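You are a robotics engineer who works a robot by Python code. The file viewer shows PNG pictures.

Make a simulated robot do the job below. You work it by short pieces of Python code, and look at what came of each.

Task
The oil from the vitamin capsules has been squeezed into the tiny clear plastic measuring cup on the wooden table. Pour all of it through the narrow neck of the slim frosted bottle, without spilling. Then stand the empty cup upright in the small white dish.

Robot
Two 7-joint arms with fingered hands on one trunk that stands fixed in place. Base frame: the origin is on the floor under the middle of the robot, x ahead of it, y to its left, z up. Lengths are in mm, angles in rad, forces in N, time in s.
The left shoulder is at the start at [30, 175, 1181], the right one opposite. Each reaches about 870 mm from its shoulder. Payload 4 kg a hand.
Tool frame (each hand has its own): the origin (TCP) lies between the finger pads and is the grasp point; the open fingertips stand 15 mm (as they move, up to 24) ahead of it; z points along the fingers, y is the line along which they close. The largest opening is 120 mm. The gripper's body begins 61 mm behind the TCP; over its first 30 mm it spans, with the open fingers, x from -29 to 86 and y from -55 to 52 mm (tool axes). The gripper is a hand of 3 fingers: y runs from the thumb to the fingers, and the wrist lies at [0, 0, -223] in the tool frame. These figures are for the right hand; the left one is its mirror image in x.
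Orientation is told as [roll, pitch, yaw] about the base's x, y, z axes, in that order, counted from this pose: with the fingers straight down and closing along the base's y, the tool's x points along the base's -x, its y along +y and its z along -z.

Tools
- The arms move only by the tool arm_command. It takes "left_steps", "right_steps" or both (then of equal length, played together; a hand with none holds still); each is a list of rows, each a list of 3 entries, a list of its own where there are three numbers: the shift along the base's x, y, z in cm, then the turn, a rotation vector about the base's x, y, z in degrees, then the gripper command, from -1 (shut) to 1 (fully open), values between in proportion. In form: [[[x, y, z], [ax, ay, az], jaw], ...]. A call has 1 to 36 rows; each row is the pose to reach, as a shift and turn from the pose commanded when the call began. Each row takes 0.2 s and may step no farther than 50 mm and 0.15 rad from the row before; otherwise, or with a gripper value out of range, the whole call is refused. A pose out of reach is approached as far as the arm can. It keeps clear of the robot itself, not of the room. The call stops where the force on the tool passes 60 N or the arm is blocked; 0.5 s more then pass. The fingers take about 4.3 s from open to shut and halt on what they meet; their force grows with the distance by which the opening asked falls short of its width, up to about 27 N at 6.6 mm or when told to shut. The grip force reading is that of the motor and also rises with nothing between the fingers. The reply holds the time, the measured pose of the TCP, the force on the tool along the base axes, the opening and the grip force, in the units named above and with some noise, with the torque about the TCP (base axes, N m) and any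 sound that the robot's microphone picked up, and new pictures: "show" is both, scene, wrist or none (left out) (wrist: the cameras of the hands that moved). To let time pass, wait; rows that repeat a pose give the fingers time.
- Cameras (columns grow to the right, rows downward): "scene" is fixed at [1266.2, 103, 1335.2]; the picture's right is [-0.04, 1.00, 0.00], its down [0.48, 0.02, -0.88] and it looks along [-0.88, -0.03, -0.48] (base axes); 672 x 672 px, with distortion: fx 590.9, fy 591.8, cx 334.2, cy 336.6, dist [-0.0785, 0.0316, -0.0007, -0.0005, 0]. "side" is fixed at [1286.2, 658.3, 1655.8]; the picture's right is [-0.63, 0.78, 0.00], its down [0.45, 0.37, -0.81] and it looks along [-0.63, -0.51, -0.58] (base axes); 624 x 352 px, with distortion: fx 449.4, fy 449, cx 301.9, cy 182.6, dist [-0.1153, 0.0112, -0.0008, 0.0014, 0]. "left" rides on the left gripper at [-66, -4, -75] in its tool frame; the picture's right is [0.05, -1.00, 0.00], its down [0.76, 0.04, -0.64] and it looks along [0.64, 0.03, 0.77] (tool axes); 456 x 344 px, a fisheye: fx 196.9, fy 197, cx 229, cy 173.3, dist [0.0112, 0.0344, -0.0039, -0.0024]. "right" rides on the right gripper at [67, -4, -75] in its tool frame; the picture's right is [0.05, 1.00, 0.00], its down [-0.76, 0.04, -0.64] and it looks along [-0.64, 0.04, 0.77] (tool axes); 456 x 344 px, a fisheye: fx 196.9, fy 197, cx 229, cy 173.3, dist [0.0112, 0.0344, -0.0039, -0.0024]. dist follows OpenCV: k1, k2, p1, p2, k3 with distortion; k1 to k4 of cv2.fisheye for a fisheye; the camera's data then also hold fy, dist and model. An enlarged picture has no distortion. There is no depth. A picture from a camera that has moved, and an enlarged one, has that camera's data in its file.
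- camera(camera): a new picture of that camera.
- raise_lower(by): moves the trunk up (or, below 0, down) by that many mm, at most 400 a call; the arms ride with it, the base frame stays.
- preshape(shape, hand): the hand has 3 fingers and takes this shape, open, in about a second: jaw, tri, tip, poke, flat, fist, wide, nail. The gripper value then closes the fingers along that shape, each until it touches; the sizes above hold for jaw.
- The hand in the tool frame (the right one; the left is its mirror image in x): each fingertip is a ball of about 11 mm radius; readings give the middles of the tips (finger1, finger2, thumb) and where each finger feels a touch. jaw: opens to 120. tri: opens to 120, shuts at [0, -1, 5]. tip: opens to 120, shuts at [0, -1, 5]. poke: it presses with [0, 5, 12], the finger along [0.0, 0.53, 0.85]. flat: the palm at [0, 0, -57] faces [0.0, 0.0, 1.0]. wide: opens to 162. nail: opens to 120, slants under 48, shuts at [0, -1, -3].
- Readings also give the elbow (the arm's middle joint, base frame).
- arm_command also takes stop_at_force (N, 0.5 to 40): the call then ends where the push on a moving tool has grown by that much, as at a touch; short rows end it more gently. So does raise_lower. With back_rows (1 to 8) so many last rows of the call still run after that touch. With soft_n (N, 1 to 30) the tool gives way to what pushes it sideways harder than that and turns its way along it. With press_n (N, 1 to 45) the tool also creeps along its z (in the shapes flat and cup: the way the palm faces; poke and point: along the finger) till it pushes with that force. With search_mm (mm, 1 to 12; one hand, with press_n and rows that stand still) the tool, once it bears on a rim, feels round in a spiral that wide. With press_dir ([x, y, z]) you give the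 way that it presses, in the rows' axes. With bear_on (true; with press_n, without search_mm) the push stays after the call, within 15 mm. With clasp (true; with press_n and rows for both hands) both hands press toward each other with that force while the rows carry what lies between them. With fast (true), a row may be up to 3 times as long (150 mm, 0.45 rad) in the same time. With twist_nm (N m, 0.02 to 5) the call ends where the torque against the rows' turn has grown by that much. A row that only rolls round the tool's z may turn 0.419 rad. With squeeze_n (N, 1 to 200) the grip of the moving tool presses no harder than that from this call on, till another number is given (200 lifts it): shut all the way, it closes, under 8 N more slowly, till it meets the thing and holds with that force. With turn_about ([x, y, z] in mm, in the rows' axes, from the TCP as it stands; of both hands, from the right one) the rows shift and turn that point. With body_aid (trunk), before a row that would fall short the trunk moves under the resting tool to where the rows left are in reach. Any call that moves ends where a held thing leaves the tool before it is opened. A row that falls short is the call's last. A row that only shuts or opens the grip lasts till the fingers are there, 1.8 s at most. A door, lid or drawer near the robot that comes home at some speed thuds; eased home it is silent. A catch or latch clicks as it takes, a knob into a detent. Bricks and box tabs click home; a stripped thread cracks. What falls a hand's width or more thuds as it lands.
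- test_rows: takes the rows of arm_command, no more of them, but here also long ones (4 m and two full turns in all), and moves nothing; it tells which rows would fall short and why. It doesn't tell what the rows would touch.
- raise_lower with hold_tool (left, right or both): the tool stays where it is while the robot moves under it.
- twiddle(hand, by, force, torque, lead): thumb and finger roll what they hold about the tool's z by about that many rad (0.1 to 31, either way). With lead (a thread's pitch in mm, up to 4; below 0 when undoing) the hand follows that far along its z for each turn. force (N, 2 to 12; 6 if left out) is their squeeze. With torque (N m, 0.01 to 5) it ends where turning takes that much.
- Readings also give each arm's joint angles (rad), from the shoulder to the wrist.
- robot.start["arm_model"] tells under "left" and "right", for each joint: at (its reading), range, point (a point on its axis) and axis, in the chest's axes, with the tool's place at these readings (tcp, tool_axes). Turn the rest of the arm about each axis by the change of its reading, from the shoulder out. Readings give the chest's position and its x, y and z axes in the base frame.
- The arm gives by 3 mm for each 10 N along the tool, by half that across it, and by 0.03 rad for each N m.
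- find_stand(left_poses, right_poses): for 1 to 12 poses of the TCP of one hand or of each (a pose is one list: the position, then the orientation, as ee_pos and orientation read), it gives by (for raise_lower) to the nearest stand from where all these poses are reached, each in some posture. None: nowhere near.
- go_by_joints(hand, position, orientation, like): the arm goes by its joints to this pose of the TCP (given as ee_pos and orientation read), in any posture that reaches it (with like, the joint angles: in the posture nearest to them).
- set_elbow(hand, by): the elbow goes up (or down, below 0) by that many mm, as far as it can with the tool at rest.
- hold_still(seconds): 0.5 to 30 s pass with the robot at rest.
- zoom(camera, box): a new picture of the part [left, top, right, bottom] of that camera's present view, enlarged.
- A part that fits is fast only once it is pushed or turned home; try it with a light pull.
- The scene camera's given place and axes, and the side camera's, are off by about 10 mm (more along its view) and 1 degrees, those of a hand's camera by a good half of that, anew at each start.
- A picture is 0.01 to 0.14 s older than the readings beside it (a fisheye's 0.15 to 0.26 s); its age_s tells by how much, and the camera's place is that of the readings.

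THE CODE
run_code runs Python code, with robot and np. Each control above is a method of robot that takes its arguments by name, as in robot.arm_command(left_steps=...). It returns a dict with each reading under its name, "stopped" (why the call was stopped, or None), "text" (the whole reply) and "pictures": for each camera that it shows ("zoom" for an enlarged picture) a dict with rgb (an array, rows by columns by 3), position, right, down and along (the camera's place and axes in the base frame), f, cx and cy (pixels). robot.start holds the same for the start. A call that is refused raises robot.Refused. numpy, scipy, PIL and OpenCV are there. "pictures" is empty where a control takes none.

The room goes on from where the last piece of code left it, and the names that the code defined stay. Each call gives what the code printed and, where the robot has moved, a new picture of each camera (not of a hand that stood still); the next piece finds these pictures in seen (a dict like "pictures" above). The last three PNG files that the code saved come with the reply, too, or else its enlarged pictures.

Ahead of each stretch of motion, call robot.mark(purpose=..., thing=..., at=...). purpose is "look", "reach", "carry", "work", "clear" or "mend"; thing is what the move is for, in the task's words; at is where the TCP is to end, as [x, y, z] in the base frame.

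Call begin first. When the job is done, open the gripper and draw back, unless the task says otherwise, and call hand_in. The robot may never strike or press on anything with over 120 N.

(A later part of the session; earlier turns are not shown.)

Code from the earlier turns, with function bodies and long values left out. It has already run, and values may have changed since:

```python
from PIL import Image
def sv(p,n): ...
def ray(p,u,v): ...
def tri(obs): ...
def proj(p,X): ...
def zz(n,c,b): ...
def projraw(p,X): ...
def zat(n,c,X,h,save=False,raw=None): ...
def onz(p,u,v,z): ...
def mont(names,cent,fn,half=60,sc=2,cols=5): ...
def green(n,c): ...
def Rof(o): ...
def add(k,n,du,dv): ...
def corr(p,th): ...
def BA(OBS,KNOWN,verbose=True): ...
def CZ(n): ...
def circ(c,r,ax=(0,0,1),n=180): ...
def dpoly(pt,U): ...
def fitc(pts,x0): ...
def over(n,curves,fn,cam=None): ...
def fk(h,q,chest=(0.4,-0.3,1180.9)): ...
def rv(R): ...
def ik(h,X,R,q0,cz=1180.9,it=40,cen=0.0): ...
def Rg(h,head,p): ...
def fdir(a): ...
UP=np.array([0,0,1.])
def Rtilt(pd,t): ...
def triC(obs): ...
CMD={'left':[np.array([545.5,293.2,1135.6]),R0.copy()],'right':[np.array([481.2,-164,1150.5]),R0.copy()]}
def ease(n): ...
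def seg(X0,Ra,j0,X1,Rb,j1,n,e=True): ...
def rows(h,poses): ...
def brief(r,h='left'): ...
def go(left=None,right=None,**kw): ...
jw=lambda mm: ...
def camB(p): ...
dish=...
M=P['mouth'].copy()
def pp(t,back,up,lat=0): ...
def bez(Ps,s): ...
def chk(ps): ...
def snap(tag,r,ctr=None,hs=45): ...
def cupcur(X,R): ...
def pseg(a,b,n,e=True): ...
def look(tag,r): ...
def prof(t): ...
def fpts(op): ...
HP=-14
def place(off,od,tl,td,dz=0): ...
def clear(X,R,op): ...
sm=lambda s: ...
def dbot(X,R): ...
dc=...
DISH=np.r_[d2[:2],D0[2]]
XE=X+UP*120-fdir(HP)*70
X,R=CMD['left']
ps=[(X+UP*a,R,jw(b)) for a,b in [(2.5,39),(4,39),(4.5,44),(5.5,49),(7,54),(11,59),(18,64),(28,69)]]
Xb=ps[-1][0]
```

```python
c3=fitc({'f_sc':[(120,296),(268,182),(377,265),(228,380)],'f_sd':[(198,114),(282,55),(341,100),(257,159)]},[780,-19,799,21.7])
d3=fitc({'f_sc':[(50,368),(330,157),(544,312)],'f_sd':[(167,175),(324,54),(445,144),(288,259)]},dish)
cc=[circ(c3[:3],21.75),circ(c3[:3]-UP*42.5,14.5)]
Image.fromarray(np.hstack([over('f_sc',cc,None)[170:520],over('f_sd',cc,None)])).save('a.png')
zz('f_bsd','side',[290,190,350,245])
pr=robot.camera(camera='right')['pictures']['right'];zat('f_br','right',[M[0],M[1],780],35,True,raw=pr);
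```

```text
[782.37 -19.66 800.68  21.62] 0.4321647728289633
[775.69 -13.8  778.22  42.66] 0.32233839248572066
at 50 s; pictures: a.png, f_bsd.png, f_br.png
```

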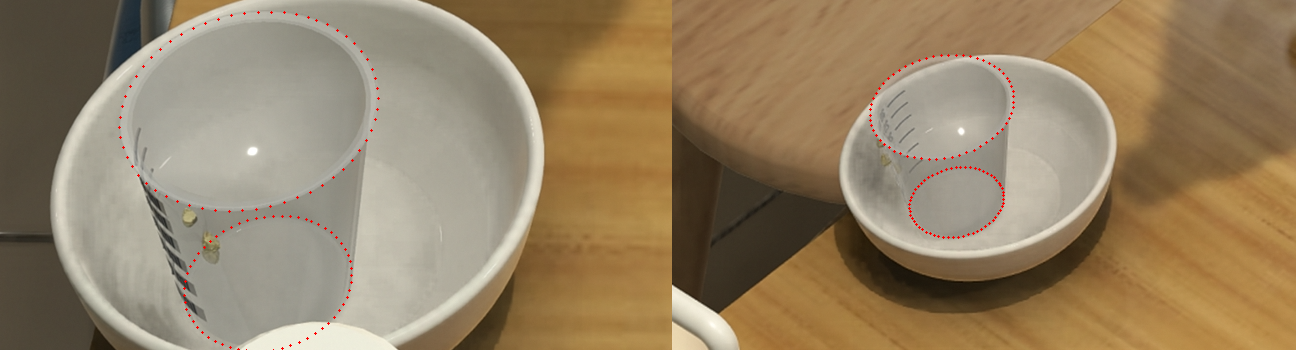

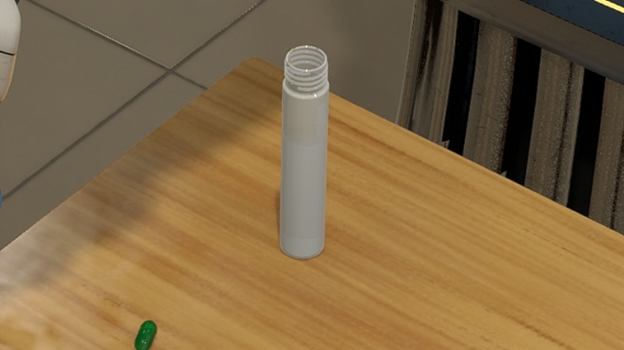

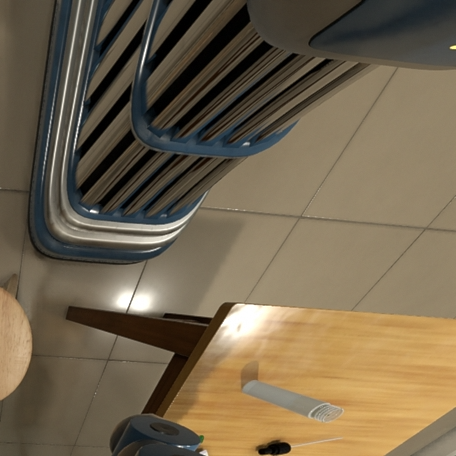

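Request:
hand_in()

```text
Handed in.
```

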